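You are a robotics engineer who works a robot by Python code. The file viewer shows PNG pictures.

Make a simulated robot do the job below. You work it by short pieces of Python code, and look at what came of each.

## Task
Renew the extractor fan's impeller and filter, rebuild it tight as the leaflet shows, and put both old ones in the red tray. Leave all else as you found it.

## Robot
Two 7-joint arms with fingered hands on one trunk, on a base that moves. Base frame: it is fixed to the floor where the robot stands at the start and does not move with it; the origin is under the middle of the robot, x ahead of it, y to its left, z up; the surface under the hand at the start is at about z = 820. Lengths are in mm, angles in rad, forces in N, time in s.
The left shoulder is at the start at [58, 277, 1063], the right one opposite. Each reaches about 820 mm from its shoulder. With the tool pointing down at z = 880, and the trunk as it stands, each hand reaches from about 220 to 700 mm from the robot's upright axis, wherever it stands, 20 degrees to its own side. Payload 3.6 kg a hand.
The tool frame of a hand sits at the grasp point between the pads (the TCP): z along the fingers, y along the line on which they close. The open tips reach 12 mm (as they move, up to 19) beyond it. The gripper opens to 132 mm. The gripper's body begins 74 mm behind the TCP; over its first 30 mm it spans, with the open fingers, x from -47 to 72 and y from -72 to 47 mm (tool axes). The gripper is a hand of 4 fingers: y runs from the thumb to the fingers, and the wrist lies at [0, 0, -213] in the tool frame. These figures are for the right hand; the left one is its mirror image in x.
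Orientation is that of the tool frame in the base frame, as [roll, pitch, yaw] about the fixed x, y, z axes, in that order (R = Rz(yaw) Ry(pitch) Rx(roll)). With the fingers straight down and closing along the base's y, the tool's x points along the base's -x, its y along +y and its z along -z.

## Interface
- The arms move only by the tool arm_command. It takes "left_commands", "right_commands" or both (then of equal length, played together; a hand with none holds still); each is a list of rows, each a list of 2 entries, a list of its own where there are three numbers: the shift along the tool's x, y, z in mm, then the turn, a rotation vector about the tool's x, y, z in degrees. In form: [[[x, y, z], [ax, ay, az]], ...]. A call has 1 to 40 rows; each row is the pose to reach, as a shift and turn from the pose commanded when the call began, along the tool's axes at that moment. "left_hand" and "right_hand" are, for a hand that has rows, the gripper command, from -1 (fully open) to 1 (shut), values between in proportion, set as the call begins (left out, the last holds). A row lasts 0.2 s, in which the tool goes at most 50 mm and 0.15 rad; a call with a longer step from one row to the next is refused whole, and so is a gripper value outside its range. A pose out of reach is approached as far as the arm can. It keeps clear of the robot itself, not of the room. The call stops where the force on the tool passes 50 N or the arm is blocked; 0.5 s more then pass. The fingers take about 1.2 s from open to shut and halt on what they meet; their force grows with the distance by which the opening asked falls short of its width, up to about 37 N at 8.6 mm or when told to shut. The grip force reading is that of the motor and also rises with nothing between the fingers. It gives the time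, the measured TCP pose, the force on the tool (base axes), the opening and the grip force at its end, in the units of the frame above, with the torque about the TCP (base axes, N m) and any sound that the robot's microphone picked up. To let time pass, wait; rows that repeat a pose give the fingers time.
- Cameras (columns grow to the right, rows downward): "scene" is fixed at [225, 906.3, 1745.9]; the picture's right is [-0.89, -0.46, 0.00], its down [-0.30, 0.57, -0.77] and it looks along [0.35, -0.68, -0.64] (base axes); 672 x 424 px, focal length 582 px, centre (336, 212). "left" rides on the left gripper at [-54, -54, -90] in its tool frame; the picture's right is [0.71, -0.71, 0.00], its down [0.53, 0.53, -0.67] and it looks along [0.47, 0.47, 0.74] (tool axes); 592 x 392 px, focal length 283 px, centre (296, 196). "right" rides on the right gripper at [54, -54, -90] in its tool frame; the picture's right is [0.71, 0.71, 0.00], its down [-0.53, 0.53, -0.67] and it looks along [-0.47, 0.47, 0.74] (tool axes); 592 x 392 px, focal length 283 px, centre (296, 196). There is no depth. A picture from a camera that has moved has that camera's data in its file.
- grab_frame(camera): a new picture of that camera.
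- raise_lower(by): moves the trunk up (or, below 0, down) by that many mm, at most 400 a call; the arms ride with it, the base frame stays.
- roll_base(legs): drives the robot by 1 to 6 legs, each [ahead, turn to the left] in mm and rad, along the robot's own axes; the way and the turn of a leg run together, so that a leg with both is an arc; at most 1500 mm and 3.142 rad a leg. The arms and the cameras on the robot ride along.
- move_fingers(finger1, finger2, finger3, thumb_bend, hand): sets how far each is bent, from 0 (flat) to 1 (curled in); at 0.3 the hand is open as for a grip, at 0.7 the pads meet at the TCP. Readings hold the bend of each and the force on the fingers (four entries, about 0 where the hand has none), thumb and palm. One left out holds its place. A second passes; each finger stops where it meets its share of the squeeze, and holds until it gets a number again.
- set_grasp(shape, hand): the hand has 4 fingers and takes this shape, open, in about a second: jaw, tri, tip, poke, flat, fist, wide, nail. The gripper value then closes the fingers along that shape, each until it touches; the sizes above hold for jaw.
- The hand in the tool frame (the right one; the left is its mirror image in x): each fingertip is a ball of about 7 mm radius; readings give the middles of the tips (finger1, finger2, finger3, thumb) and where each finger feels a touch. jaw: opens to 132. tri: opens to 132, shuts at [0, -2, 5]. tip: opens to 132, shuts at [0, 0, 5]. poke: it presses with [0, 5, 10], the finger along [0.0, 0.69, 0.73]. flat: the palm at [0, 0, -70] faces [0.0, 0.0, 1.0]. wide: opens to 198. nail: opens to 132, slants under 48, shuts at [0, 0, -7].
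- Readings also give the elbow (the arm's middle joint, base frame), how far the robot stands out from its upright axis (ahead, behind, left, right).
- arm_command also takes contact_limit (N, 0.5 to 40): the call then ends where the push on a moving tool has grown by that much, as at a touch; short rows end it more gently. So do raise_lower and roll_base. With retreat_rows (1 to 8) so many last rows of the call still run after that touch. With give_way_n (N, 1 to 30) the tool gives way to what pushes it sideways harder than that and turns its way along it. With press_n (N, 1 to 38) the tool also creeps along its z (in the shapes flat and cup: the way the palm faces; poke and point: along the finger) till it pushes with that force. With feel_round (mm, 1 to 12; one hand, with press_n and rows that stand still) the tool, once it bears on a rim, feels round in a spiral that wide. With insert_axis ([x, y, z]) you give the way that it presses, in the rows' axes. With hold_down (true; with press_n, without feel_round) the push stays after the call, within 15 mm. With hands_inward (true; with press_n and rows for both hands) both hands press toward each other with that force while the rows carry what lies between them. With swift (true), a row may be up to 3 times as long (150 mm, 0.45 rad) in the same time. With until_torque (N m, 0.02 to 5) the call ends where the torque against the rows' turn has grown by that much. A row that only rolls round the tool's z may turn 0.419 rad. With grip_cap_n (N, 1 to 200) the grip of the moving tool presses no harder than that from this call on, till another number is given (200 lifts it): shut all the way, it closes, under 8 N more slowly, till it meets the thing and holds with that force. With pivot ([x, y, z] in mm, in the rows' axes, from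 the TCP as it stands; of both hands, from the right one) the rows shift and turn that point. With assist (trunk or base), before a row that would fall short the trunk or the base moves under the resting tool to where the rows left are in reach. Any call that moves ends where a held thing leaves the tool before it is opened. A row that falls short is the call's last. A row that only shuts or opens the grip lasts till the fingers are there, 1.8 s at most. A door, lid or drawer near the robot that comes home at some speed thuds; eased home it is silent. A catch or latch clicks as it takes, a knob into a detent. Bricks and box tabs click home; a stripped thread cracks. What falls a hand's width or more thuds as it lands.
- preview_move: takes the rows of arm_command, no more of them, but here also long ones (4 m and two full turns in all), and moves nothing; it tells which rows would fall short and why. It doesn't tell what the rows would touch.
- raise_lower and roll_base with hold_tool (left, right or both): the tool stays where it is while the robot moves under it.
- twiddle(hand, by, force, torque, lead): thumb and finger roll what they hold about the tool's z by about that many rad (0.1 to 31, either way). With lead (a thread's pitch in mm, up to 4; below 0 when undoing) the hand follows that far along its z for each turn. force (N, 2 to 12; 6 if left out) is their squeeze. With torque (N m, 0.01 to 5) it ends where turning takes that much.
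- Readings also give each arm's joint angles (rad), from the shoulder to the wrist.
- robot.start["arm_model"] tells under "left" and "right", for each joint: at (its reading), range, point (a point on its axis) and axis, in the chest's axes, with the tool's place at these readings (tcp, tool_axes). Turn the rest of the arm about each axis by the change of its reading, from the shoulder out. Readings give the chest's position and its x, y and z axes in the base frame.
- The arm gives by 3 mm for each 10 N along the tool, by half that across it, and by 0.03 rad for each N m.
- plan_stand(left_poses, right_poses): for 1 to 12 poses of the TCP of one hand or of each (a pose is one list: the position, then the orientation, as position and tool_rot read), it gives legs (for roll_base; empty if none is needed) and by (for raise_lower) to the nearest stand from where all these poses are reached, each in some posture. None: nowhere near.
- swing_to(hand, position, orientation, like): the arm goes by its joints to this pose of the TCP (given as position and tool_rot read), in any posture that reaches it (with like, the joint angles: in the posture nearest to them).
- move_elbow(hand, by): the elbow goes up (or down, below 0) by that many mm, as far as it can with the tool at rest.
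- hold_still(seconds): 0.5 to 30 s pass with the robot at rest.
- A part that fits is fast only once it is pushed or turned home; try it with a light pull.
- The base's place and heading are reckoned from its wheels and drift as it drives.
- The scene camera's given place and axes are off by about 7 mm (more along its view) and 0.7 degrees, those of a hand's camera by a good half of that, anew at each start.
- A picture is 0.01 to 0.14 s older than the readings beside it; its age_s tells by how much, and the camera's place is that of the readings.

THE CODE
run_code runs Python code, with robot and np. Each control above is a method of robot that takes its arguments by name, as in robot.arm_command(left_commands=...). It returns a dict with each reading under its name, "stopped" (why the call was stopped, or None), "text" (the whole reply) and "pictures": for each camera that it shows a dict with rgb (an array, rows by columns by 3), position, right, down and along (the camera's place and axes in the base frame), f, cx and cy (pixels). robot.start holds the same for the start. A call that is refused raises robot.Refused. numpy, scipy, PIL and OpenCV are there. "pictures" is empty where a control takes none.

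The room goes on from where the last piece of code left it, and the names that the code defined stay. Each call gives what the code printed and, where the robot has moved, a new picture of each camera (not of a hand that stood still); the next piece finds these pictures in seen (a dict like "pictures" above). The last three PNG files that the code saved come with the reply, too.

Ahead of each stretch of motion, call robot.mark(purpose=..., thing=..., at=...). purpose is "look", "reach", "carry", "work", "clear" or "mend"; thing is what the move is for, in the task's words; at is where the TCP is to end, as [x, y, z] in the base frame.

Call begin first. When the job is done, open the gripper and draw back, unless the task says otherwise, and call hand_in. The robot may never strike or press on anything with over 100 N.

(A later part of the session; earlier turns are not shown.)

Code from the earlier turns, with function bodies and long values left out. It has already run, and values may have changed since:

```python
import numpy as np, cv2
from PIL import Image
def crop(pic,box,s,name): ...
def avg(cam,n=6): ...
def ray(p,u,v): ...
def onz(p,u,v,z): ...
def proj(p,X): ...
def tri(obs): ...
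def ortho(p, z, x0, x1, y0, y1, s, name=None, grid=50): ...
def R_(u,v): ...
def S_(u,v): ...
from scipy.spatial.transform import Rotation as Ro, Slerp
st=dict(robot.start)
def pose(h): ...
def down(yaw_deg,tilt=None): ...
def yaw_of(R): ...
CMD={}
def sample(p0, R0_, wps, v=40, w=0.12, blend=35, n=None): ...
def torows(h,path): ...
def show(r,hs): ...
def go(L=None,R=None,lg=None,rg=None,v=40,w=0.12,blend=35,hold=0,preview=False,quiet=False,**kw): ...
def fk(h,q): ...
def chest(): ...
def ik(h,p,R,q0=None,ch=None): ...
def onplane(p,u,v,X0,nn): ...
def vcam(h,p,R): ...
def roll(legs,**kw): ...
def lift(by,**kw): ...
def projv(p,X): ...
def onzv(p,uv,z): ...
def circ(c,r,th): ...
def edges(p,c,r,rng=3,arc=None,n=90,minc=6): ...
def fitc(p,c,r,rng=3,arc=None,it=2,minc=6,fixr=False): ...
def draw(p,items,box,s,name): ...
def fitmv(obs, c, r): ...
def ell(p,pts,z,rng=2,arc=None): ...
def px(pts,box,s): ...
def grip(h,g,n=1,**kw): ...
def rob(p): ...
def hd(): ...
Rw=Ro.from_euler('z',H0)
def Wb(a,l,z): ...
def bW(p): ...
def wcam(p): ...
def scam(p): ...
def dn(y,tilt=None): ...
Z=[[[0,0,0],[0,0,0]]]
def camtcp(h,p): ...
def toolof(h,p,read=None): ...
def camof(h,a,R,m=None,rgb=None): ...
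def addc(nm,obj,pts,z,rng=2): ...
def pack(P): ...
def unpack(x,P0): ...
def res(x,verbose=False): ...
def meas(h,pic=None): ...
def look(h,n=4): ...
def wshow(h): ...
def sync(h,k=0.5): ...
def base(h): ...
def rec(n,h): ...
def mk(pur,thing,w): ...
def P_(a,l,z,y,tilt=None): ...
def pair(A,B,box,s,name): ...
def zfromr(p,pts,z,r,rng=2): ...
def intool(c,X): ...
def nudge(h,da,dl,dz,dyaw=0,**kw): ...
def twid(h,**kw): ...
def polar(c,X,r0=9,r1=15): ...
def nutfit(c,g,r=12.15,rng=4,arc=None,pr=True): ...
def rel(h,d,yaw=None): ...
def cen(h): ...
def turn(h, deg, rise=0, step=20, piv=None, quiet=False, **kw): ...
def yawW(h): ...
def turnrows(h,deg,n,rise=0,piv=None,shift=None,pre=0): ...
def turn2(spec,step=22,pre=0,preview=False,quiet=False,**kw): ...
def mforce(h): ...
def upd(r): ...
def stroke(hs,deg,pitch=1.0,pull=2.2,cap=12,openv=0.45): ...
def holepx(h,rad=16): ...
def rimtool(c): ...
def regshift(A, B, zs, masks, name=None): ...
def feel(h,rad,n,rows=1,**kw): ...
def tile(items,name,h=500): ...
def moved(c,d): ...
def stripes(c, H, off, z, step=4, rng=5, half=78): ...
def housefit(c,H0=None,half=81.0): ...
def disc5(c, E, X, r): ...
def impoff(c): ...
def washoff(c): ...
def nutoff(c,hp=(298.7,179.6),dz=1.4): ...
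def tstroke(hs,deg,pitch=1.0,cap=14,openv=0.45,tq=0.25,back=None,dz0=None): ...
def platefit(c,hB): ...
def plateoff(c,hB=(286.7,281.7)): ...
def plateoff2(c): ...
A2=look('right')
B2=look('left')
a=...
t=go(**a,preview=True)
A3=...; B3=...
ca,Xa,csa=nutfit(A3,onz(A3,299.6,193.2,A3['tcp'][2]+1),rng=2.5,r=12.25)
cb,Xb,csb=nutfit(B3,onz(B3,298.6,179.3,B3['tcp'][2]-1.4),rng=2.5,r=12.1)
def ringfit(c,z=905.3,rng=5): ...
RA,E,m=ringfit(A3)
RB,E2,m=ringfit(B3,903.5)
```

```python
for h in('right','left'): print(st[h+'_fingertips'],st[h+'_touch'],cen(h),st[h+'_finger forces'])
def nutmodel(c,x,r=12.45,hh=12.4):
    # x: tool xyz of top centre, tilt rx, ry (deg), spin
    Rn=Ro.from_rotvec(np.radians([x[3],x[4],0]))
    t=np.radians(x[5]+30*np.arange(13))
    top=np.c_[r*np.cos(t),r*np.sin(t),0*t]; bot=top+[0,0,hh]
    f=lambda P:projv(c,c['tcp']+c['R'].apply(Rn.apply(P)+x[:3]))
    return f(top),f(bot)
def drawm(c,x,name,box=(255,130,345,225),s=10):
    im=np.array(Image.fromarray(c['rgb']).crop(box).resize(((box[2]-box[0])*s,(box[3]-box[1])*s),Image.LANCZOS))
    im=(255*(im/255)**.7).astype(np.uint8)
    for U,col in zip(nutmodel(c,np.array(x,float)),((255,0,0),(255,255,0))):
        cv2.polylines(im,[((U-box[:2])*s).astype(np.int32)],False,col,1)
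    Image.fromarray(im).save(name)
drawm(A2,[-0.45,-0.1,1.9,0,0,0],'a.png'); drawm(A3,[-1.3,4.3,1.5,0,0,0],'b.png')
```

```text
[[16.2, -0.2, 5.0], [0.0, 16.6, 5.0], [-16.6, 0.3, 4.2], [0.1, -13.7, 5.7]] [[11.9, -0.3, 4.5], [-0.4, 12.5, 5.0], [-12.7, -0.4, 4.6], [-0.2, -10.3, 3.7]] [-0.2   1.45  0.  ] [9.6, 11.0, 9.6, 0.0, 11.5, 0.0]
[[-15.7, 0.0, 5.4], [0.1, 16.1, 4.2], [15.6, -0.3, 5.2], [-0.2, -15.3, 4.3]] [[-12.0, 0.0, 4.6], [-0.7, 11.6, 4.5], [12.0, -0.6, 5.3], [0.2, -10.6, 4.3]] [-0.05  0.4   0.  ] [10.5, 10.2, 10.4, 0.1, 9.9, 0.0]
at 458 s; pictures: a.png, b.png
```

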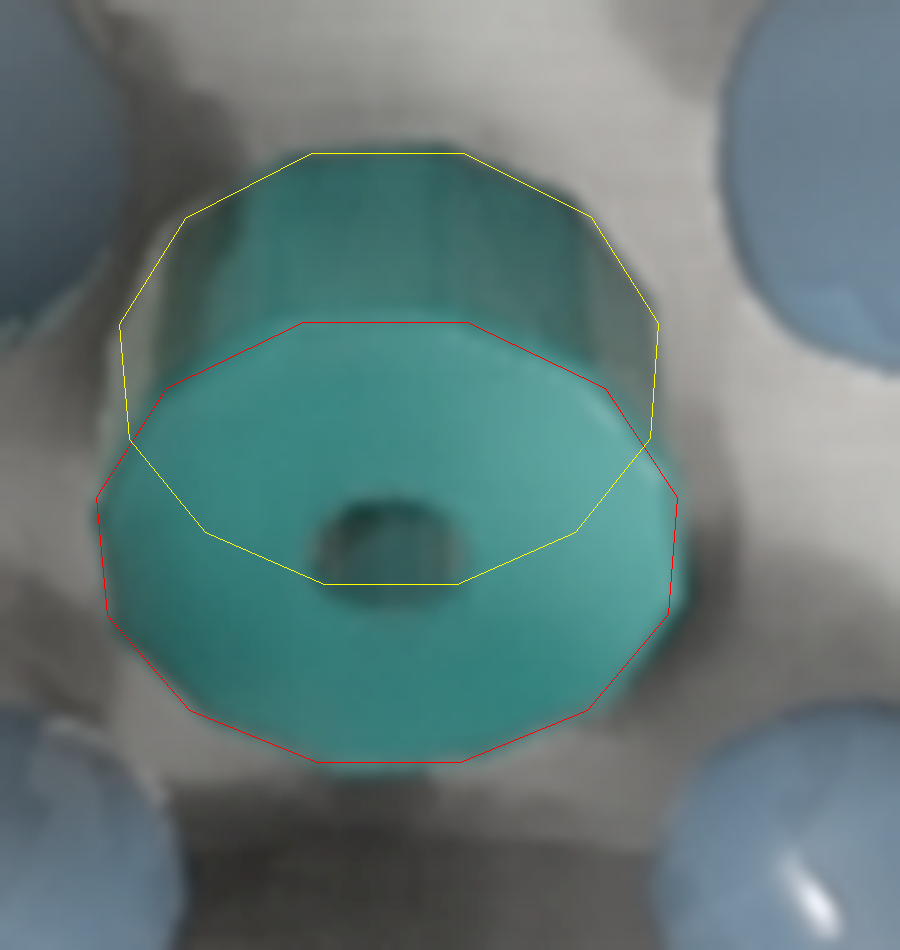

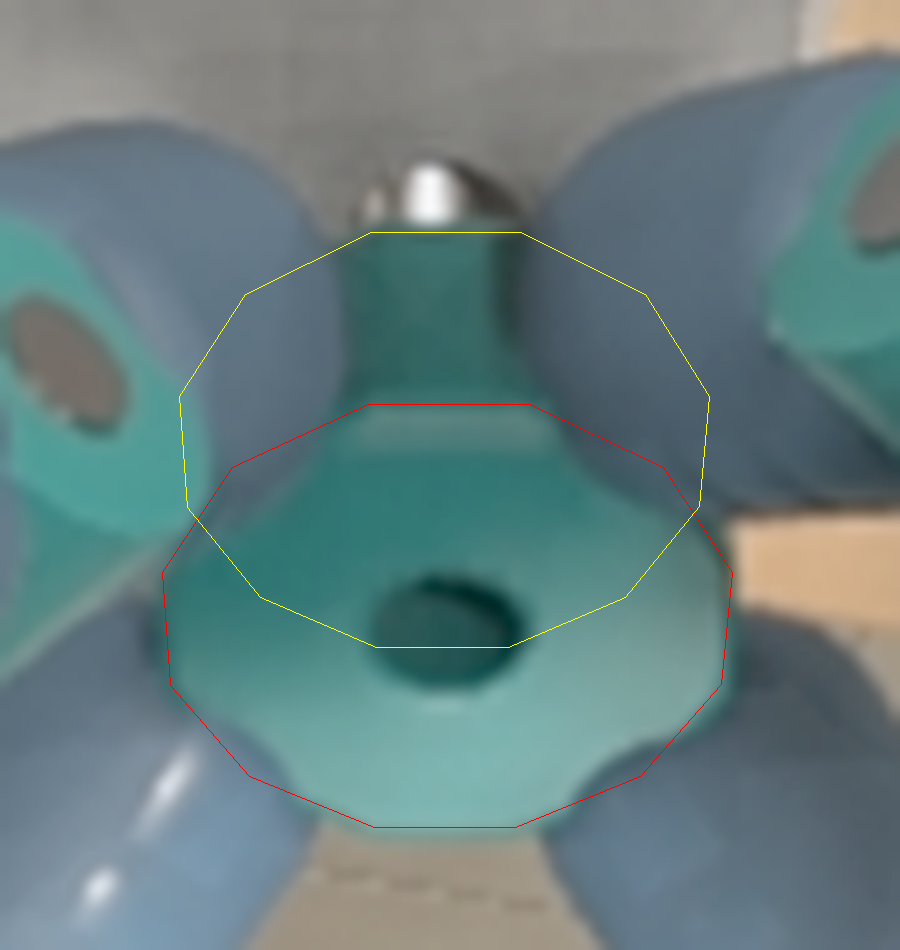

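```python
tA=np.array([-0.03,2.95,-0.7]); tBn=np.array([0.25,0.25,1.0])
r=go(L=[rel('left',[0.7,0.4,-3])],R=[rel('right',[3.2,2.1,-1.5])],v=4,contact_limit=3)
def nutstat():
    A=look('right');B=look('left')
    print('A nut',(A['tcp']+A['R'].apply(tA)).round(2),'F',mforce('right').round(1),cen('right'),'| B nut',(B['tcp']+B['R'].apply(tBn)).round(2),'F',mforce('left').round(1),cen('left'))
    Image.fromarray(np.hstack([np.array(Image.fromarray(c['rgb']).crop((255,120,345,225)).resize((810,945),Image.LANCZOS)) for c in(A,B)])).save('a.png')
    return A,B
A4,B4=nutstat(); print(ringfit(A4)[0],ringfit(B4,903.5)[0])
```

```text
stopped: None t 458.9
left [873.3 224.  915.6] yaw 45.5 z [-0.001 -0.003 -1.   ] F [0.1, -0.2, 0.6] T [-0.02, 0.01, 0.01] w 20.3 gf 11.9 ff [10.5, 9.8, 10.7, 0.1, 9.9, 0.1] q [ 1.95  0.35 -1.62  1.26 -1.16  1.35  2.26]
right [744.2 363.4 915.3] yaw 45.6 z [ 0.    -0.006 -1.   ] F [-0.3, 0.1, 0.6] T [0.0, -0.02, -0.02] w 19.2 gf 11.7 ff [9.4, 11.0, 9.6, 0.0, 11.4, 0.0] q [ 1.37  1.02 -1.    2.17  1.66 -1.71 -2.74]
  | left joints allow a turn about the tool's z of: [5.236, -1.047]
  | right joints allow a turn about the tool's z of: [5.76, -0.175]
A nut [ 369.4  -187.97  917.55] F [-0.  -0.3  0.6] [-0.2   1.45  0.  ] | B nut [473.82 -25.69 914.34] F [0.2 0.1 0.6] [-0.05  0.4   0.  ]
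[ 419.58153319 -107.35270965  905.62893144] [ 420.78805966 -109.01065914  902.33038282]
at 459 s; pictures: scene, right, left, a.png
```

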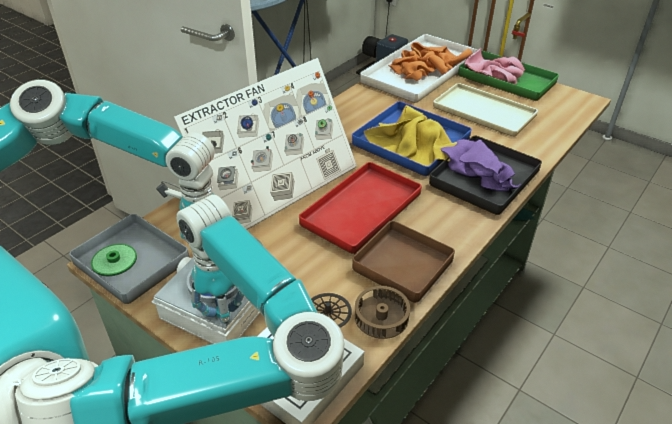

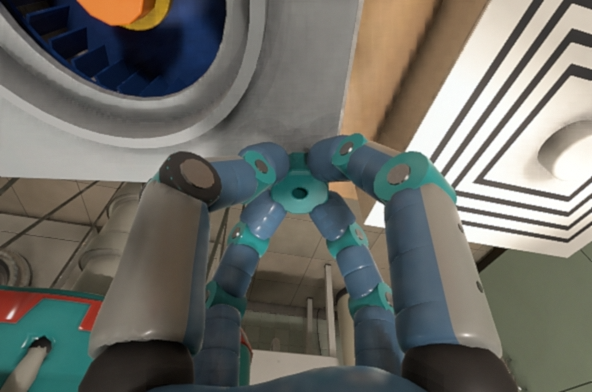

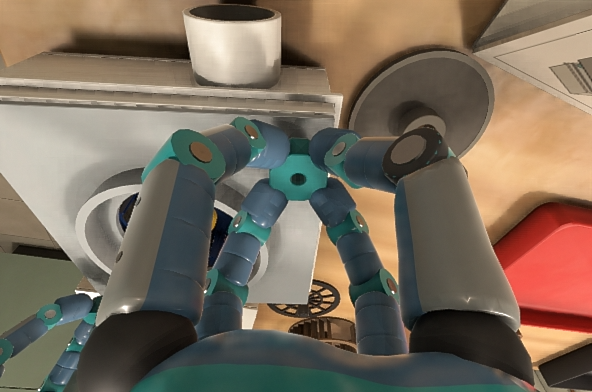

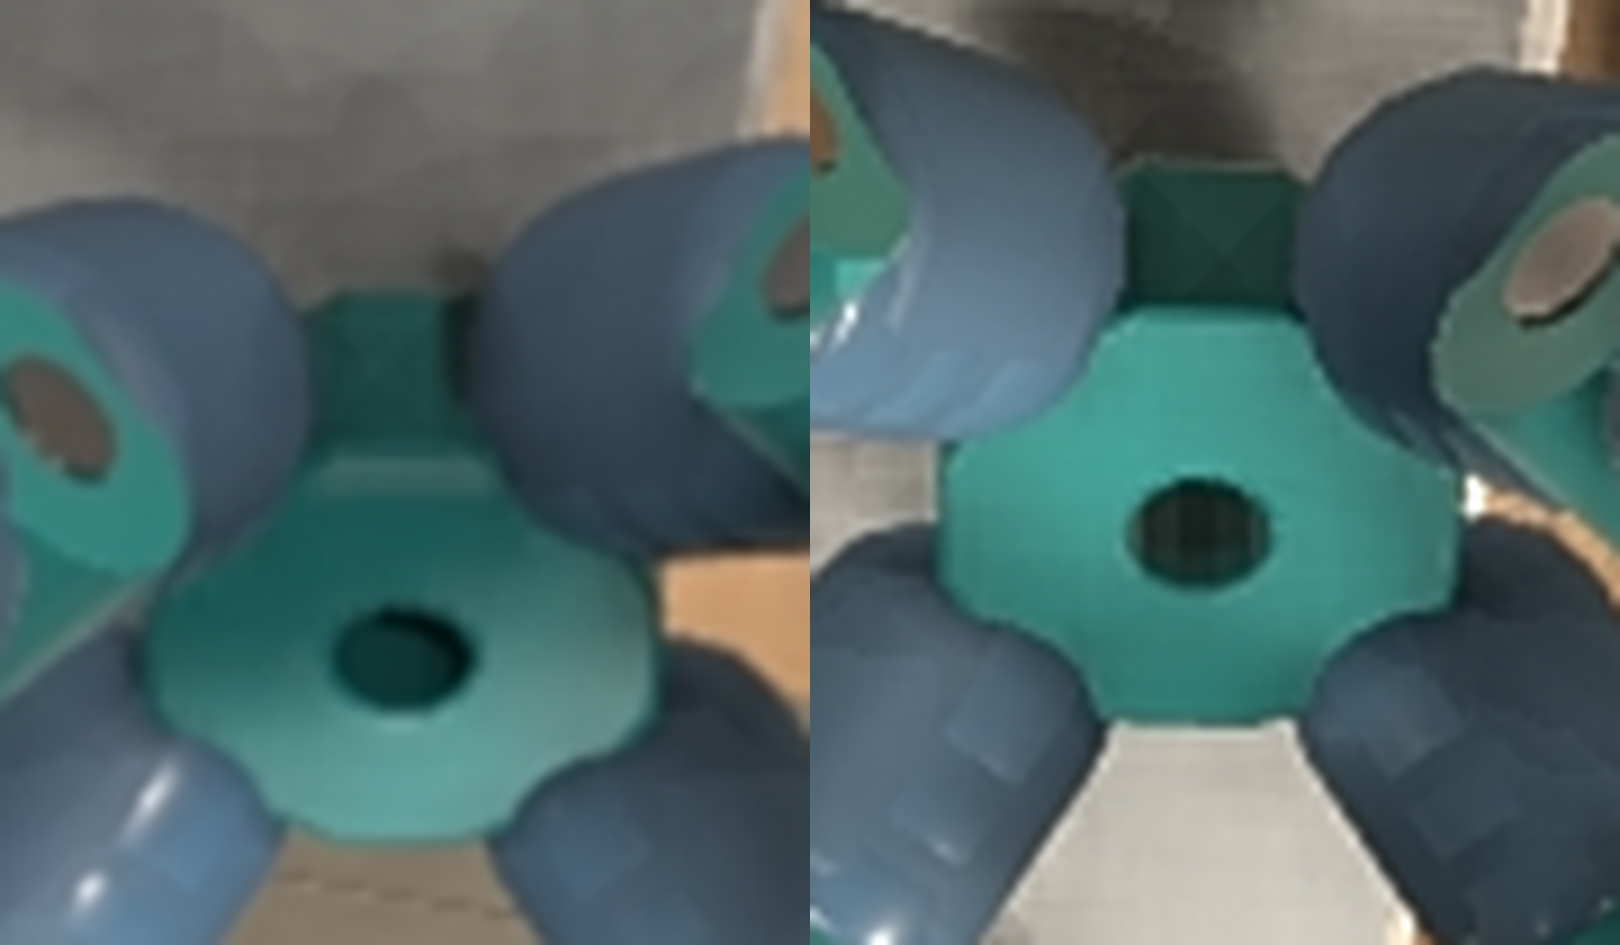

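```python
r=go(L=[rel('left',[-0.3,-0.2,-1]),rel('left',[-0.3,-0.2,-9.5])],R=[rel('right',[-0.7,0.1,-1]),rel('right',[-0.7,0.1,-10])],v=4,blend=1,contact_limit=3)
A5,B5=nutstat(); print(ringfit(A5)[0],ringfit(B5,903.5)[0])
```

```text
stopped: stopped in row 4 (right hand): the force on the tool changed by as much as was asked; the commanded pose now lies on the row's line, as far along as the tool got t 460.1
left [873.2 225.5 913.2] yaw 45.5 z [-0.001 -0.003 -1.   ] F [0.6, -0.5, -0.1] T [0.01, 0.0, 0.0] w 20.0 gf 11.6 ff [10.6, 9.9, 10.7, 0.0, 9.9, 0.0] q [ 1.95  0.35 -1.62  1.26 -1.16  1.35  2.26]
right [743.8 363.  914.6] yaw 45.6 z [ 0.    -0.006 -1.   ] F [-0.3, -0.3, -0.1] T [0.01, 0.02, 0.03] w 19.6 gf 11.9 ff [9.9, 11.3, 10.4, 0.1, 11.6, 0.1] q [ 1.36  1.02 -1.    2.17  1.66 -1.7  -2.74]
  | left joints allow a turn about the tool's z of: [5.236, -0.873]
  | right joints allow a turn about the tool's z of: [5.76, -0.175]
  | stopped in row 4 (right hand): the force on the tool changed by as much as was asked; the commanded pose now lies on the row's line, as far along as the tool got
A nut [ 369.5  -188.09  915.6 ] F [ 0.4 -0.2 -0.1] [-0.2   1.45  0.  ] | B nut [472.63 -25.99 912.36] F [ 0.3  0.7 -0.1] [-0.05  0.4   0.  ]
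[ 420.37890599 -107.06525683  905.41702822] [ 420.66927432 -108.6499902   903.01601877]
at 460 s; pictures: scene, a.png
```

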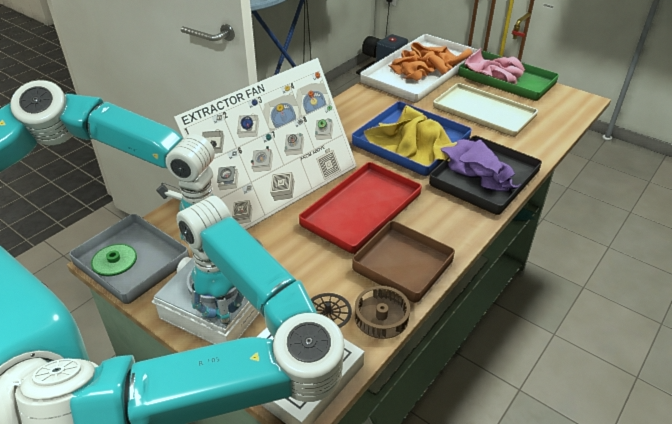

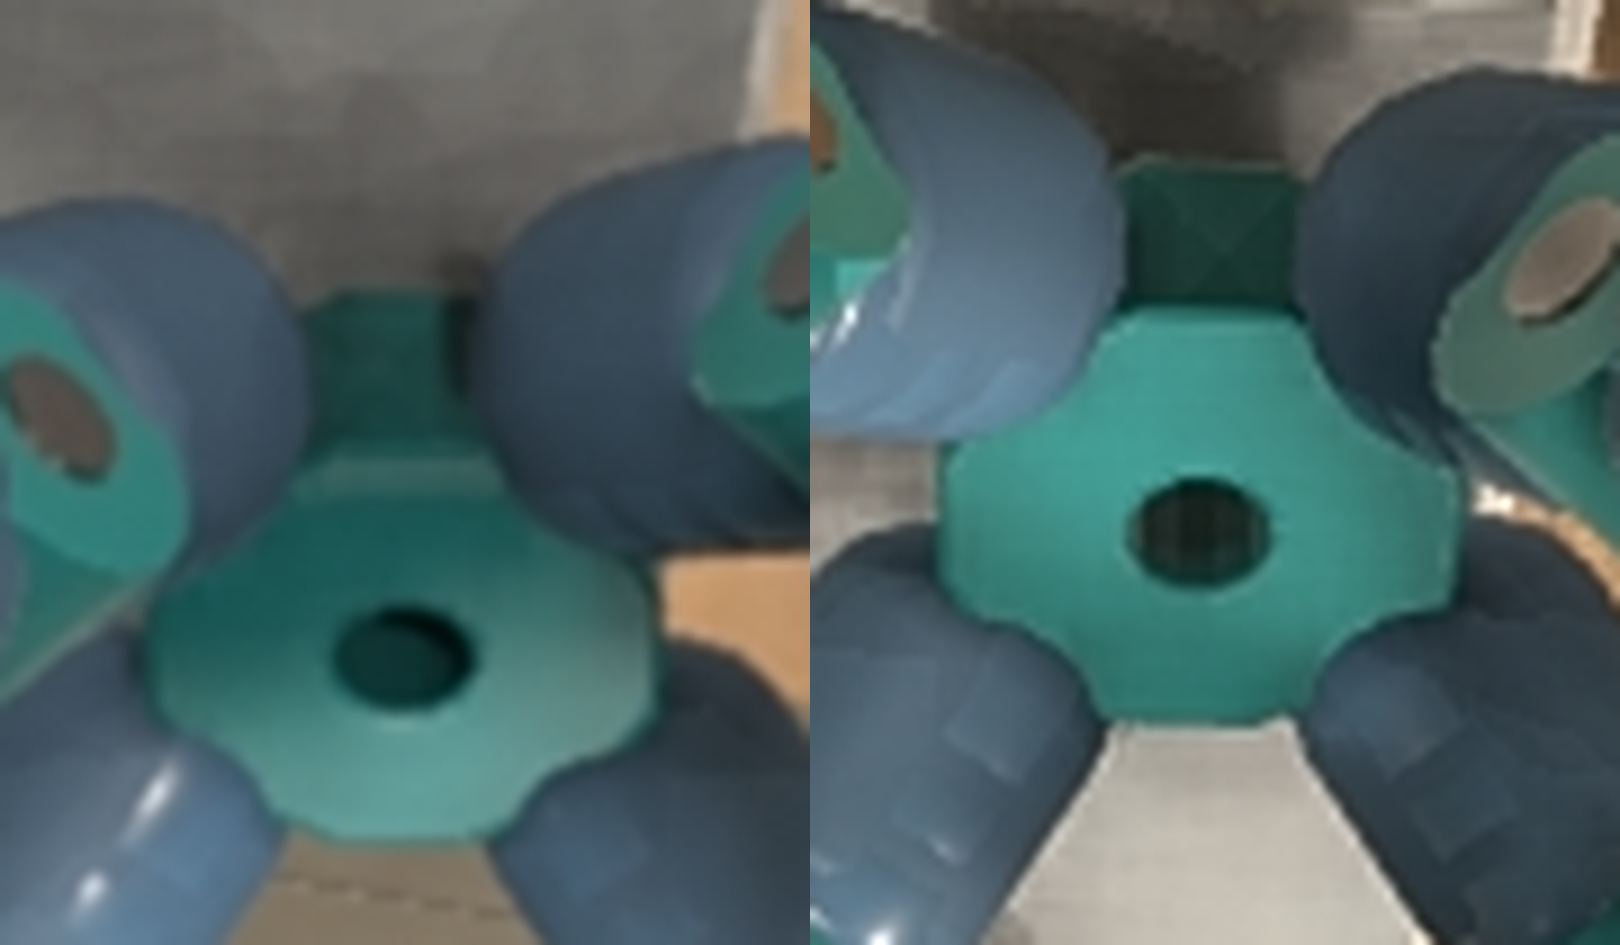

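```python
r=nudge('left',0.3,0.1,-8,v=4,contact_limit=3)
r=upd(robot.arm_command(right_commands=Z*3,press_n=4,feel_round=2)); CMD['right']=None
print([l for l in r['text'].split('\n') if not l.startswith(('left_','right_','chest','robot','stands','trunk'))])
A6,B6=nutstat(); print(ringfit(A6)[0],ringfit(B6,903.5)[0])
```

```text
stopped: stopped in row 4 (left hand): the force on the tool changed by as much as was asked; the commanded pose now lies on the row's line, as far along as the tool got t 461.4
left [874.9 224.3 908.7] yaw 45.5 z [-0.001 -0.003 -1.   ] F [-1.6, 1.5, 3.0] T [0.03, -0.01, -0.02] w 19.9 gf 12.3 ff [10.8, 10.9, 11.3, 0.1, 9.9, 0.0] q [ 1.94  0.35 -1.63  1.26 -1.17  1.34  2.26]
  | left joints allow a turn about the tool's z of: [5.236, -0.873]
  | stopped in row 4 (left hand): the force on the tool changed by as much as was asked; the commanded pose now lies on the row's line, as far along as the tool got
['t: 467.4', "right joints allow a turn about the tool's z of: [5.76, -0.175]", 'the right tool went since the first touch: [0.6, 2.1, -5.7]', 'stopped in row 3 (right hand): it sank and bears again, or is held from two sides; the commanded pose is now the measured one']
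A nut [ 366.78 -188.15  908.79] F [-0.1 -0.2  1.8] [-0.85  1.45  0.  ] | B nut [473.05 -24.66 907.5 ] F [-0.6 -2.3  2.3] [-0.5   0.75  0.  ]
[ 419.83663652 -107.30032117  904.85801458] [ 420.65475576 -107.99248034  902.75930937]
at 467 s; pictures: scene, right, left, a.png
```

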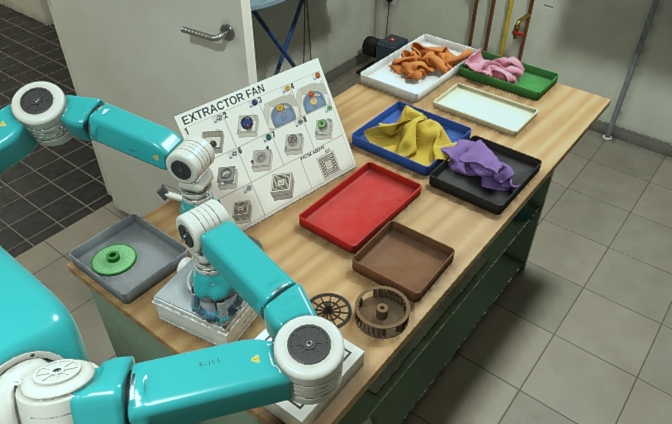

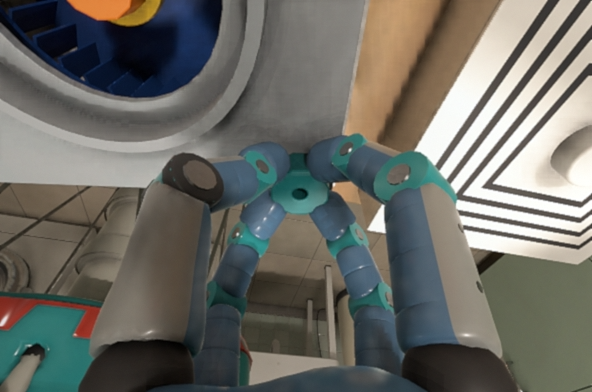

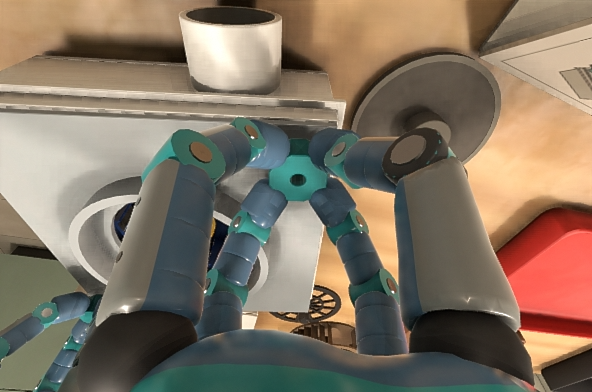

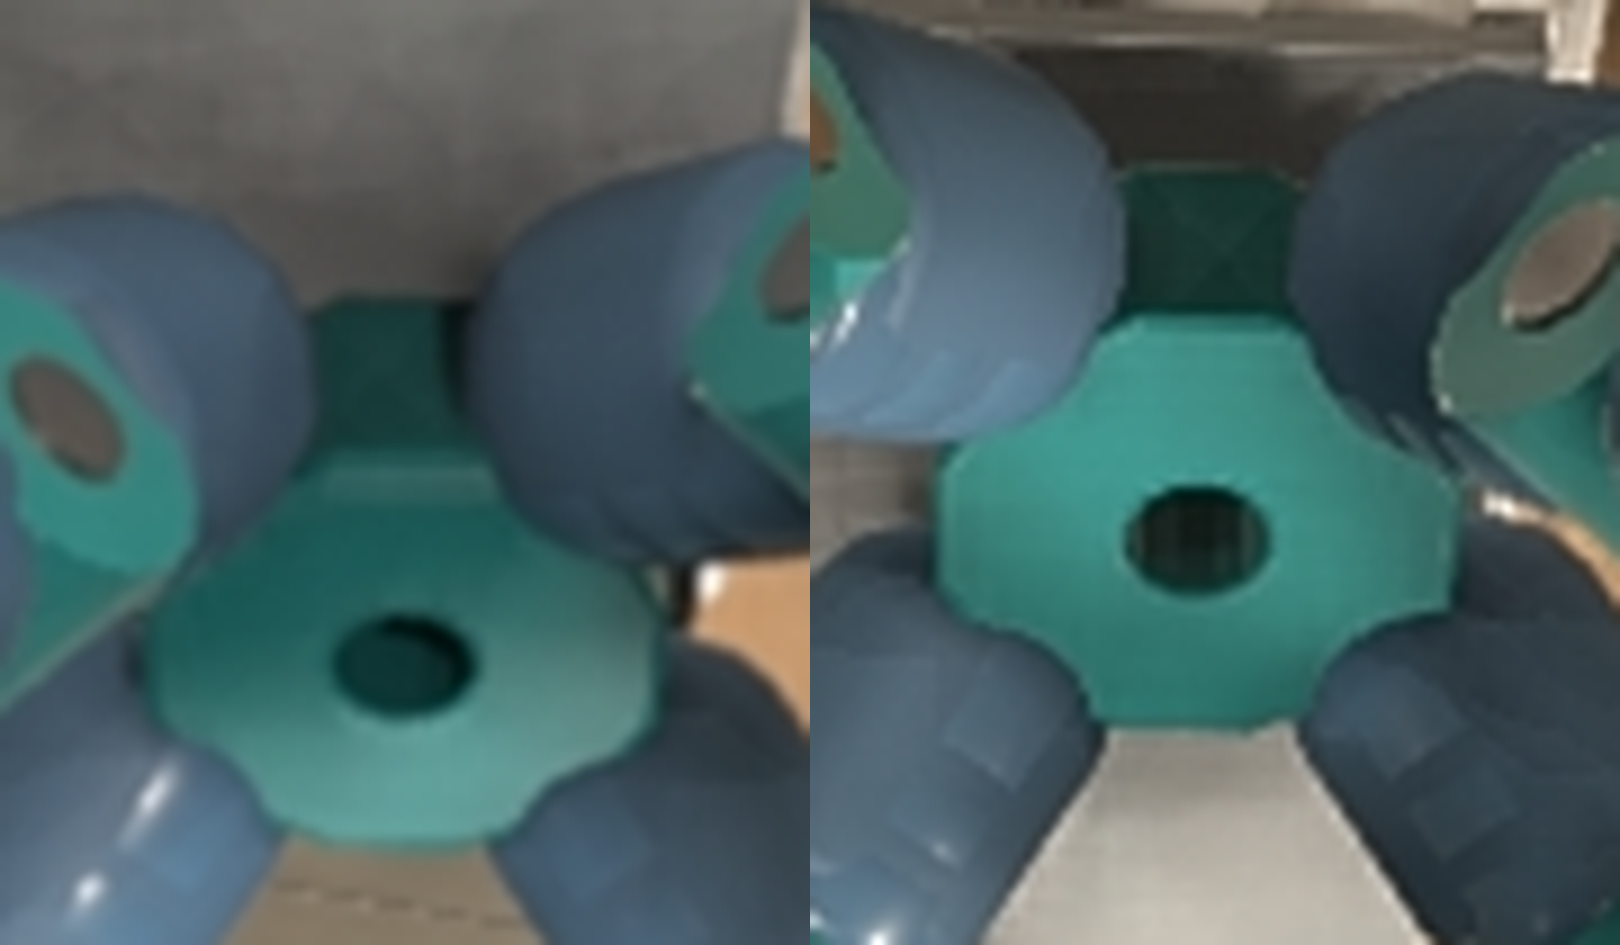

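```python
mk('work','thumb nuts',(368,-186,907))
sync('right',1); sync('left',1)
print(bW(base('right')[0]),bW(base('left')[0]), intool(A6,[368.5,-187.6,897]))
r=turn2({'left':dict(deg=-294,piv=[-0.2,0.3,0],shift=[-0.1,-0.4,0]),'right':dict(deg=-294,piv=[0,1.6,0],shift=[0.3,-0.2,0])},pre=1,press_n=3,until_torque=0.25)
A7,B7=nutstat()
```

```text
[ 368.29279403 -185.61464586  908.104836  ] [472.95823078 -24.32308792 908.49588803] [ 1.14374467  1.68667627 11.09724827]
stopped None t 471.2 []
left W [471.6 -24.8 907. ] yawW -144.3 F [-1.8 -0.5  2.2]
  T [0.01, 0.01, -0.01] w 20.0 q7 -2.808 cen [-0.5  0.2  0. ]
right W [ 366.4 -185.7  907.5] yawW -144.6 F [-2.1  0.6  2.5]
  T [0.02, -0.02, 0.03] w 19.7 q7 2.402 cen [-0.9  1.5  0. ]
A nut [ 368.13 -188.16  908.18] F [-2.1  0.6  2.5] [-0.85  1.45  0.  ] | B nut [471.96 -24.88 906.  ] F [-1.8 -0.5  2.2] [-0.5  0.2  0. ]
at 471 s; pictures: scene, right, left, a.png
```

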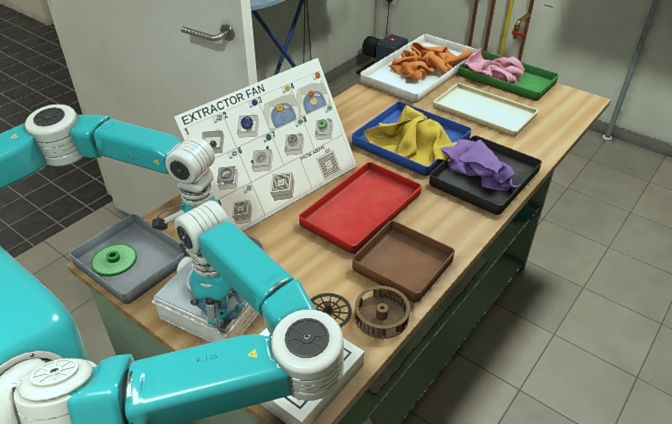

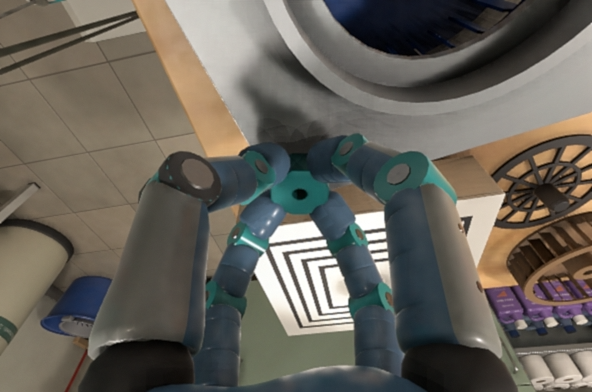

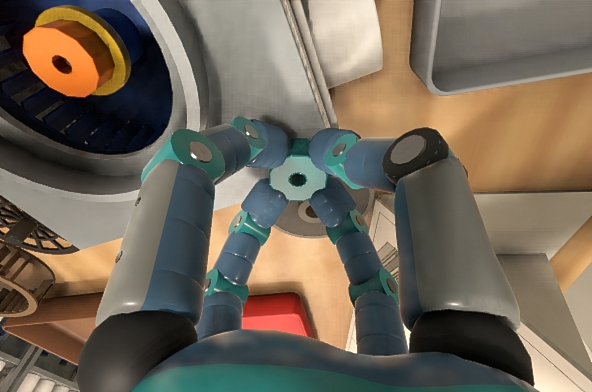

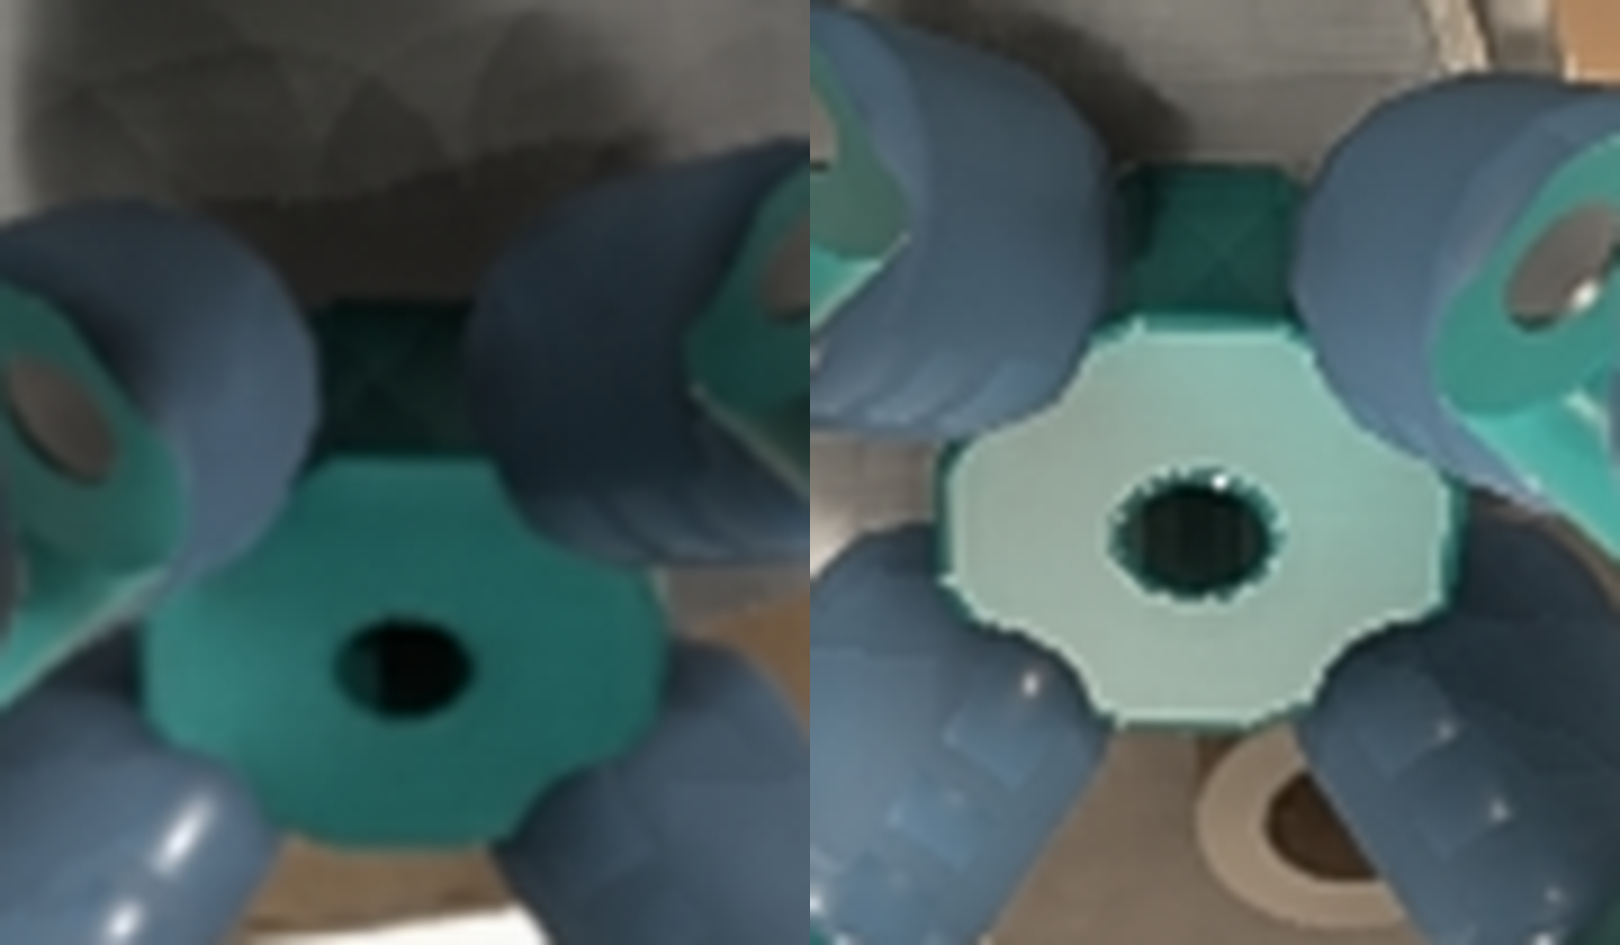

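```python
def nutstat2():
    out=[]
    for h,g,z in(('right',(297,189),905.3),('left',(298.6,179),903.5)):
        c=look(h); c1,X,cs=nutfit(c,onz(c,*g,c['tcp'][2]-1.2),rng=2.5,r=12.15,pr=False)
        try: Rg=ringfit(c,z)[0]
        except Exception: Rg=np.zeros(3)
        print(h,'tcp',c['tcp'].round(1),'px',proj(c,c1).round(1),'nut',c1.round(1),'r %.2f'%cs[0][1],'ring',Rg.round(1)); out.append(c)
    Image.fromarray(np.hstack([np.array(Image.fromarray(c['rgb']).crop((255,120,345,225)).resize((810,945),Image.LANCZOS)) for c in out])).save('a.png')
    return out
r=tstroke(['left','right'],294,cap=12,dz0={'left':0.4,'right':1.0})
A8,B8=nutstat2()
```

```text
stopped None t 480.6 []
left W [472.  -25.5 905.1] yawW -144.6 F [-1.4 -1.3 -0.3]
  T [0.02, 0.01, 0.06] w 23.7 q7 -2.808 cen [0.9 0.  0. ]
right W [ 367.2 -187.2  906.9] yawW -144.4 F [-1.8  1.1  0.3]
  T [0.03, 0.0, 0.03] w 20.0 q7 2.395 cen [-0.4 -0.1  0. ]
right tcp [ 367.2 -187.2  906.9] px [297.1 192.6] nut [ 367.7 -190.8  905.7] r 12.48 ring [ 419.8 -102.8  908.2]
left tcp [472.  -25.5 905.1] px [299.7 182.3] nut [474.1 -25.2 903.9] r 11.72 ring [ 421.1 -106.7  902. ]
at 481 s; pictures: scene, left, a.png
```

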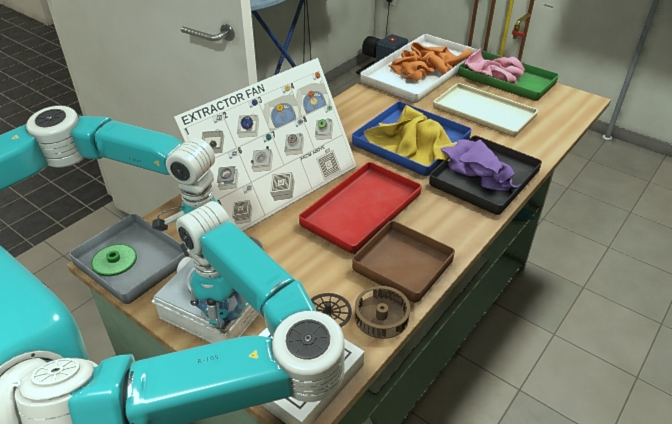

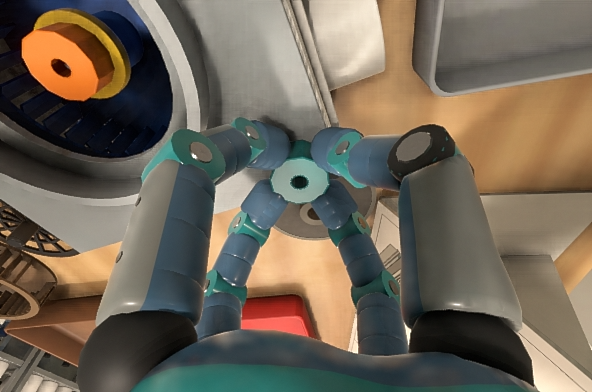

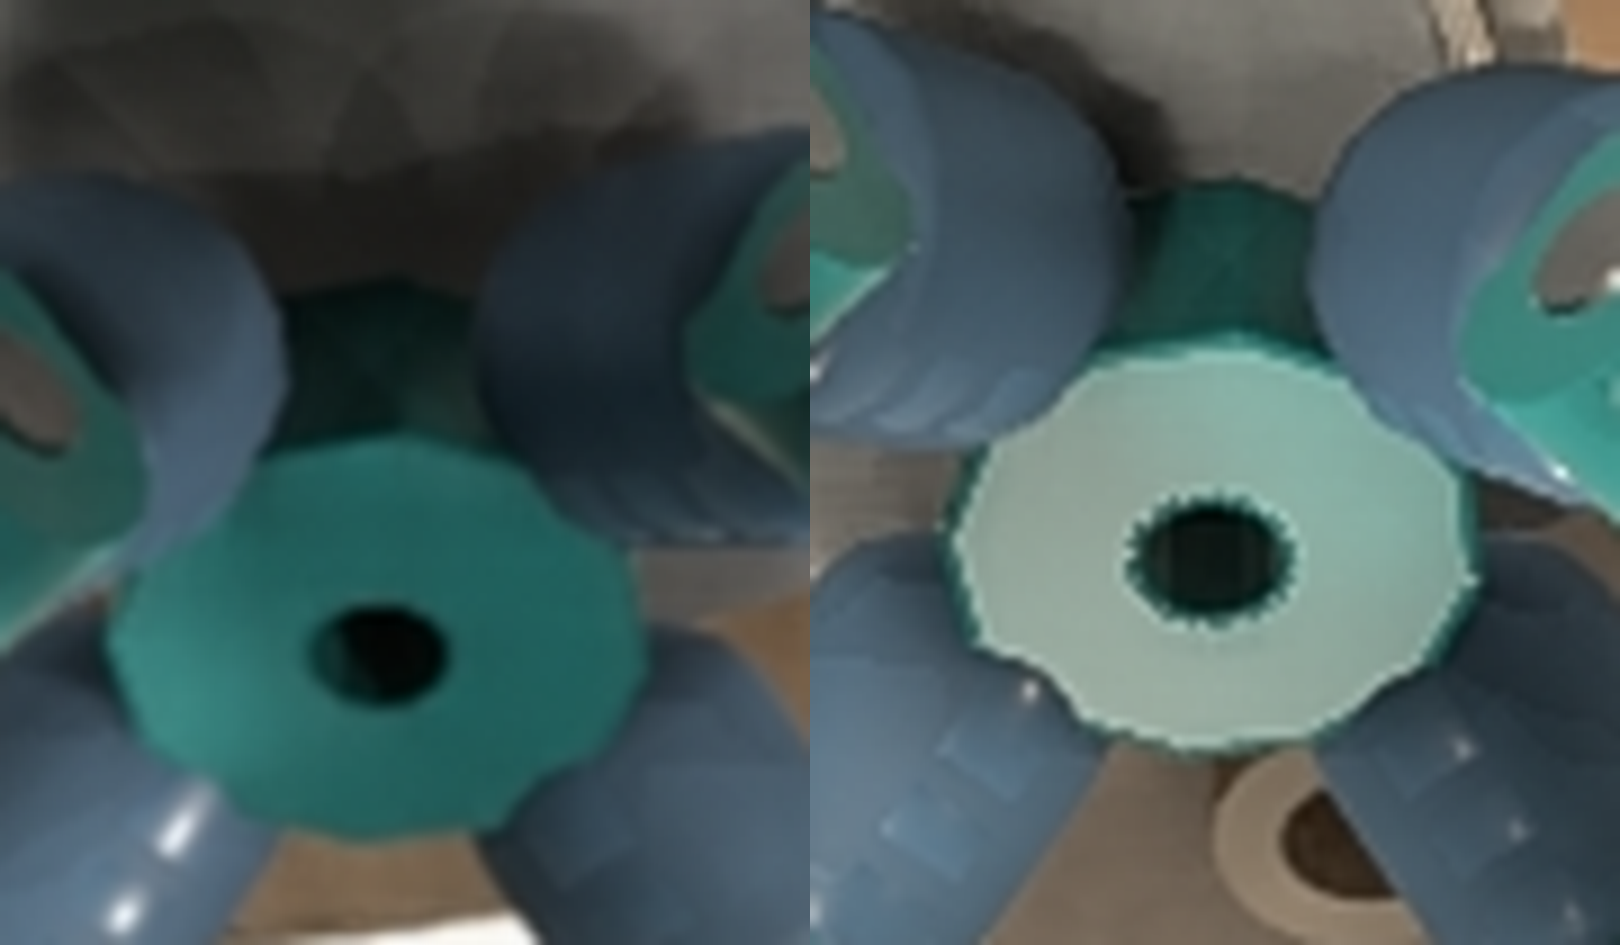

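```python
TT={'left':588,'right':588}
for i in range(3):
    zl=bW(meas('left')[0])[2]; zr=bW(meas('right')[0])[2]
    r=tstroke(['left','right'],294,cap=12,dz0={'left':float(np.clip(905.8-zl,0,1.3)),'right':float(np.clip(907.5-zr,0,1.3))})
    A8,B8=nutstat2()
    if r.get('stopped'): break
    for h in TT: TT[h]+=294
print(TT)
```

```text
stopped None t 490.3 []
left W [472.2 -26.  904.7] yawW -144.3 F [-1.   1.5 -1.2]
  T [0.06, -0.05, 0.03] w 18.6 q7 -2.813 cen [0.5 0.  0. ]
right W [ 366.6 -187.1  905.4] yawW -144.3 F [-1.2 -2.7 -0.1]
  T [0.01, 0.02, 0.02] w 19.7 q7 2.391 cen [0.5 1.  0. ]
right tcp [ 366.6 -187.1  905.4] px [298.2 191.8] nut [ 367.6 -190.3  904.2] r 12.45 ring [ 418.4 -101.5  909.2]
left tcp [472.2 -26.  904.7] px [301.  179.9] nut [473.1 -25.  903.5] r 11.57 ring [ 421.2 -106.8  901.4]
stopped None t 499.9 []
left W [472.9 -25.4 905.5] yawW -144.3 F [1.6 0.2 0.3]
  T [-0.01, -0.03, 0.0] w 20.3 q7 -2.805 cen [-0.3  0.2  0. ]
right W [ 367.7 -187.3  906.9] yawW -144.2 F [-0.8 -3.2 -0.3]
  T [-0.01, 0.01, 0.03] w 20.0 q7 2.395 cen [-0.3  0.2  0. ]
right tcp [ 367.7 -187.3  906.9] px [295.6 189.8] nut [ 367.7 -189.2  905.7] r 12.33 ring [ 419.7 -103.   907.8]
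left tcp [472.9 -25.4 905.5] px [298.1 178.5] nut [472.9 -25.5 904.3] r 11.48 ring [ 421.  -107.1  902.6]
stopped None t 509.5 []
left W [472.5 -25.6 904.2] yawW -144.2 F [-0.2  1.4  0.6]
  T [-0.05, 0.02, 0.06] w 19.4 q7 -2.808 cen [0.3 0.5 0. ]
right W [ 367.2 -187.2  905.5] yawW -144.3 F [-0.9  2.3 -0.2]
  T [-0.01, -0.01, 0.03] w 19.4 q7 2.395 cen [0.6 0.7 0. ]
right tcp [ 367.2 -187.2  905.5] px [297.8 189.3] nut [ 368.3 -189.   904.3] r 12.29 ring [ 420.8 -103.5  905.6]
left tcp [472.5 -25.6 904.2] px [298.7 179.2] nut [472.9 -25.5 903. ] r 11.53 ring [ 421.5 -107.2  901.9]
{'left': 1470, 'right': 1470}
at 510 s; pictures: scene, left, a.png
```

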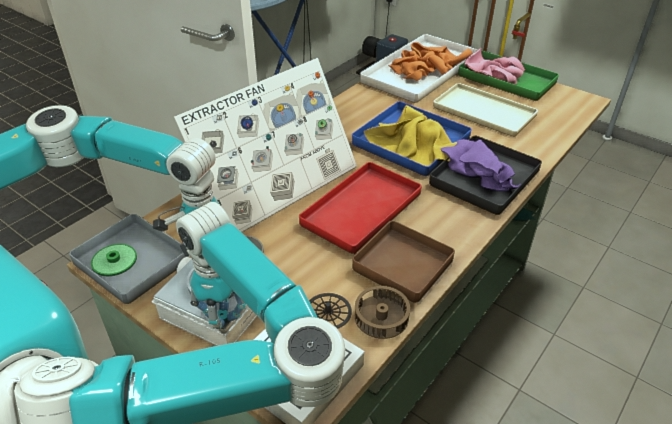

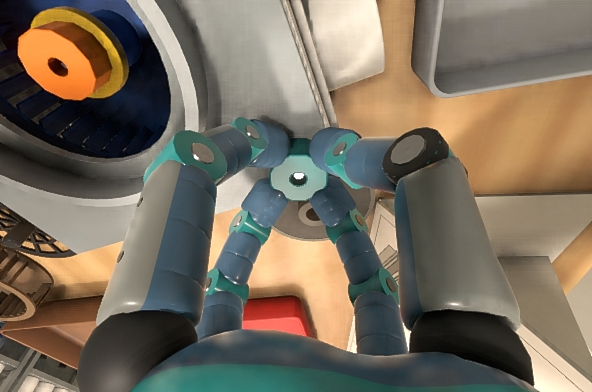

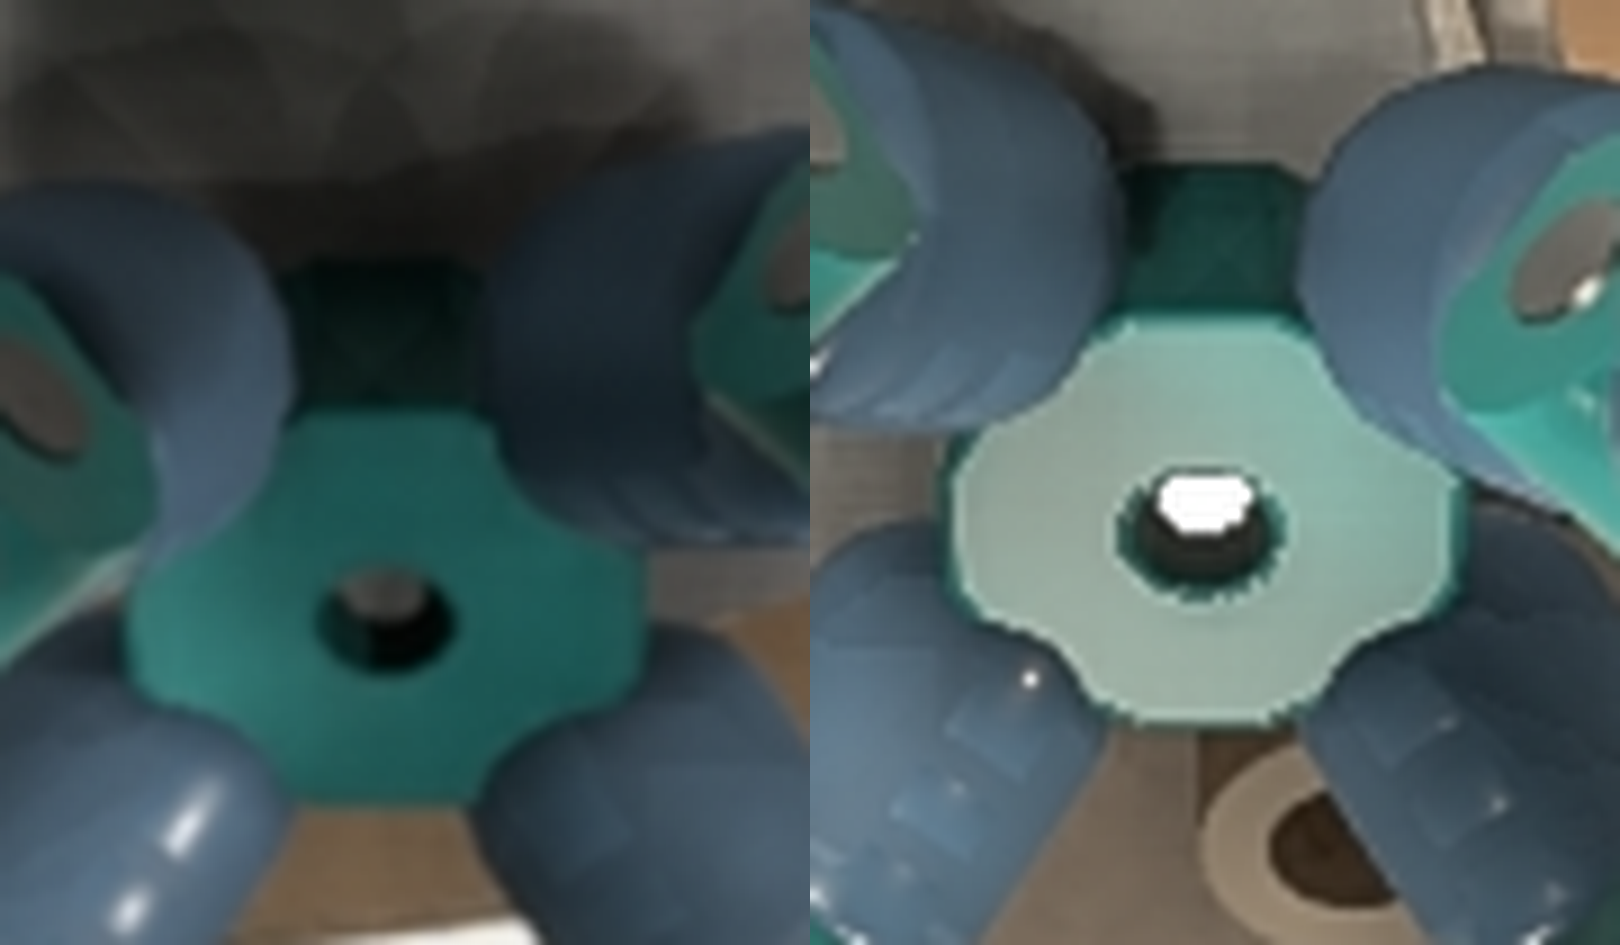

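```python
hs=['left','right']; sh={}
for h,zt in(('left',905.2),('right',906.8)):
    p,R=base(h); d=Rw.inv().apply(R.apply(cen(h)))*0.7; F=mforce(h)
    sh[h]=np.array([d[0]+0.1*F[0],d[1]+0.1*F[1],float(np.clip(zt-bW(meas(h)[0])[2],0,1.3))])
turn2({h:dict(deg=240,shift=sh[h]) for h in hs},pre=1,quiet=True,left_hand=.45,right_hand=.45)
r=upd(robot.arm_command(grip_cap_n=14,left_commands=Z,right_commands=Z,left_hand=1,right_hand=1))
r=turn2({h:dict(deg=-240,rise=-0.6,piv=cen(h)*.8) for h in hs},step=12,until_torque=0.25)
A9,B9=nutstat2()
```

```text
stopped stopped in row 6 (left hand): the torque grew by the amount asked; the commanded pose is now the measured one t 517.0 []
left W [473.4 -25.4 904.5] yawW 40.0 F [ 1.8  0.1 -0.3]
  T [-0.02, 0.02, 0.14] w 19.0 q7 0.394 cen [0.3 0.4 0. ]
right W [ 367.1 -187.9  906.5] yawW 40.4 F [0.1 0.5 0.7]
  T [0.03, 0.02, 0.13] w 18.6 q7 -0.833 cen [0.  0.7 0. ]
right tcp [ 367.1 -187.9  906.5] px [296.3 190.3] nut [ 366.6 -185.6  905.3] r 12.14 ring [ 421.2 -104.1  905.6]
left tcp [473.4 -25.4 904.5] px [300.6 178.1] nut [473.5 -26.4 903.3] r 11.85 ring [ 419.2 -106.9  902.9]
at 517 s; pictures: scene, right, left, a.png
```

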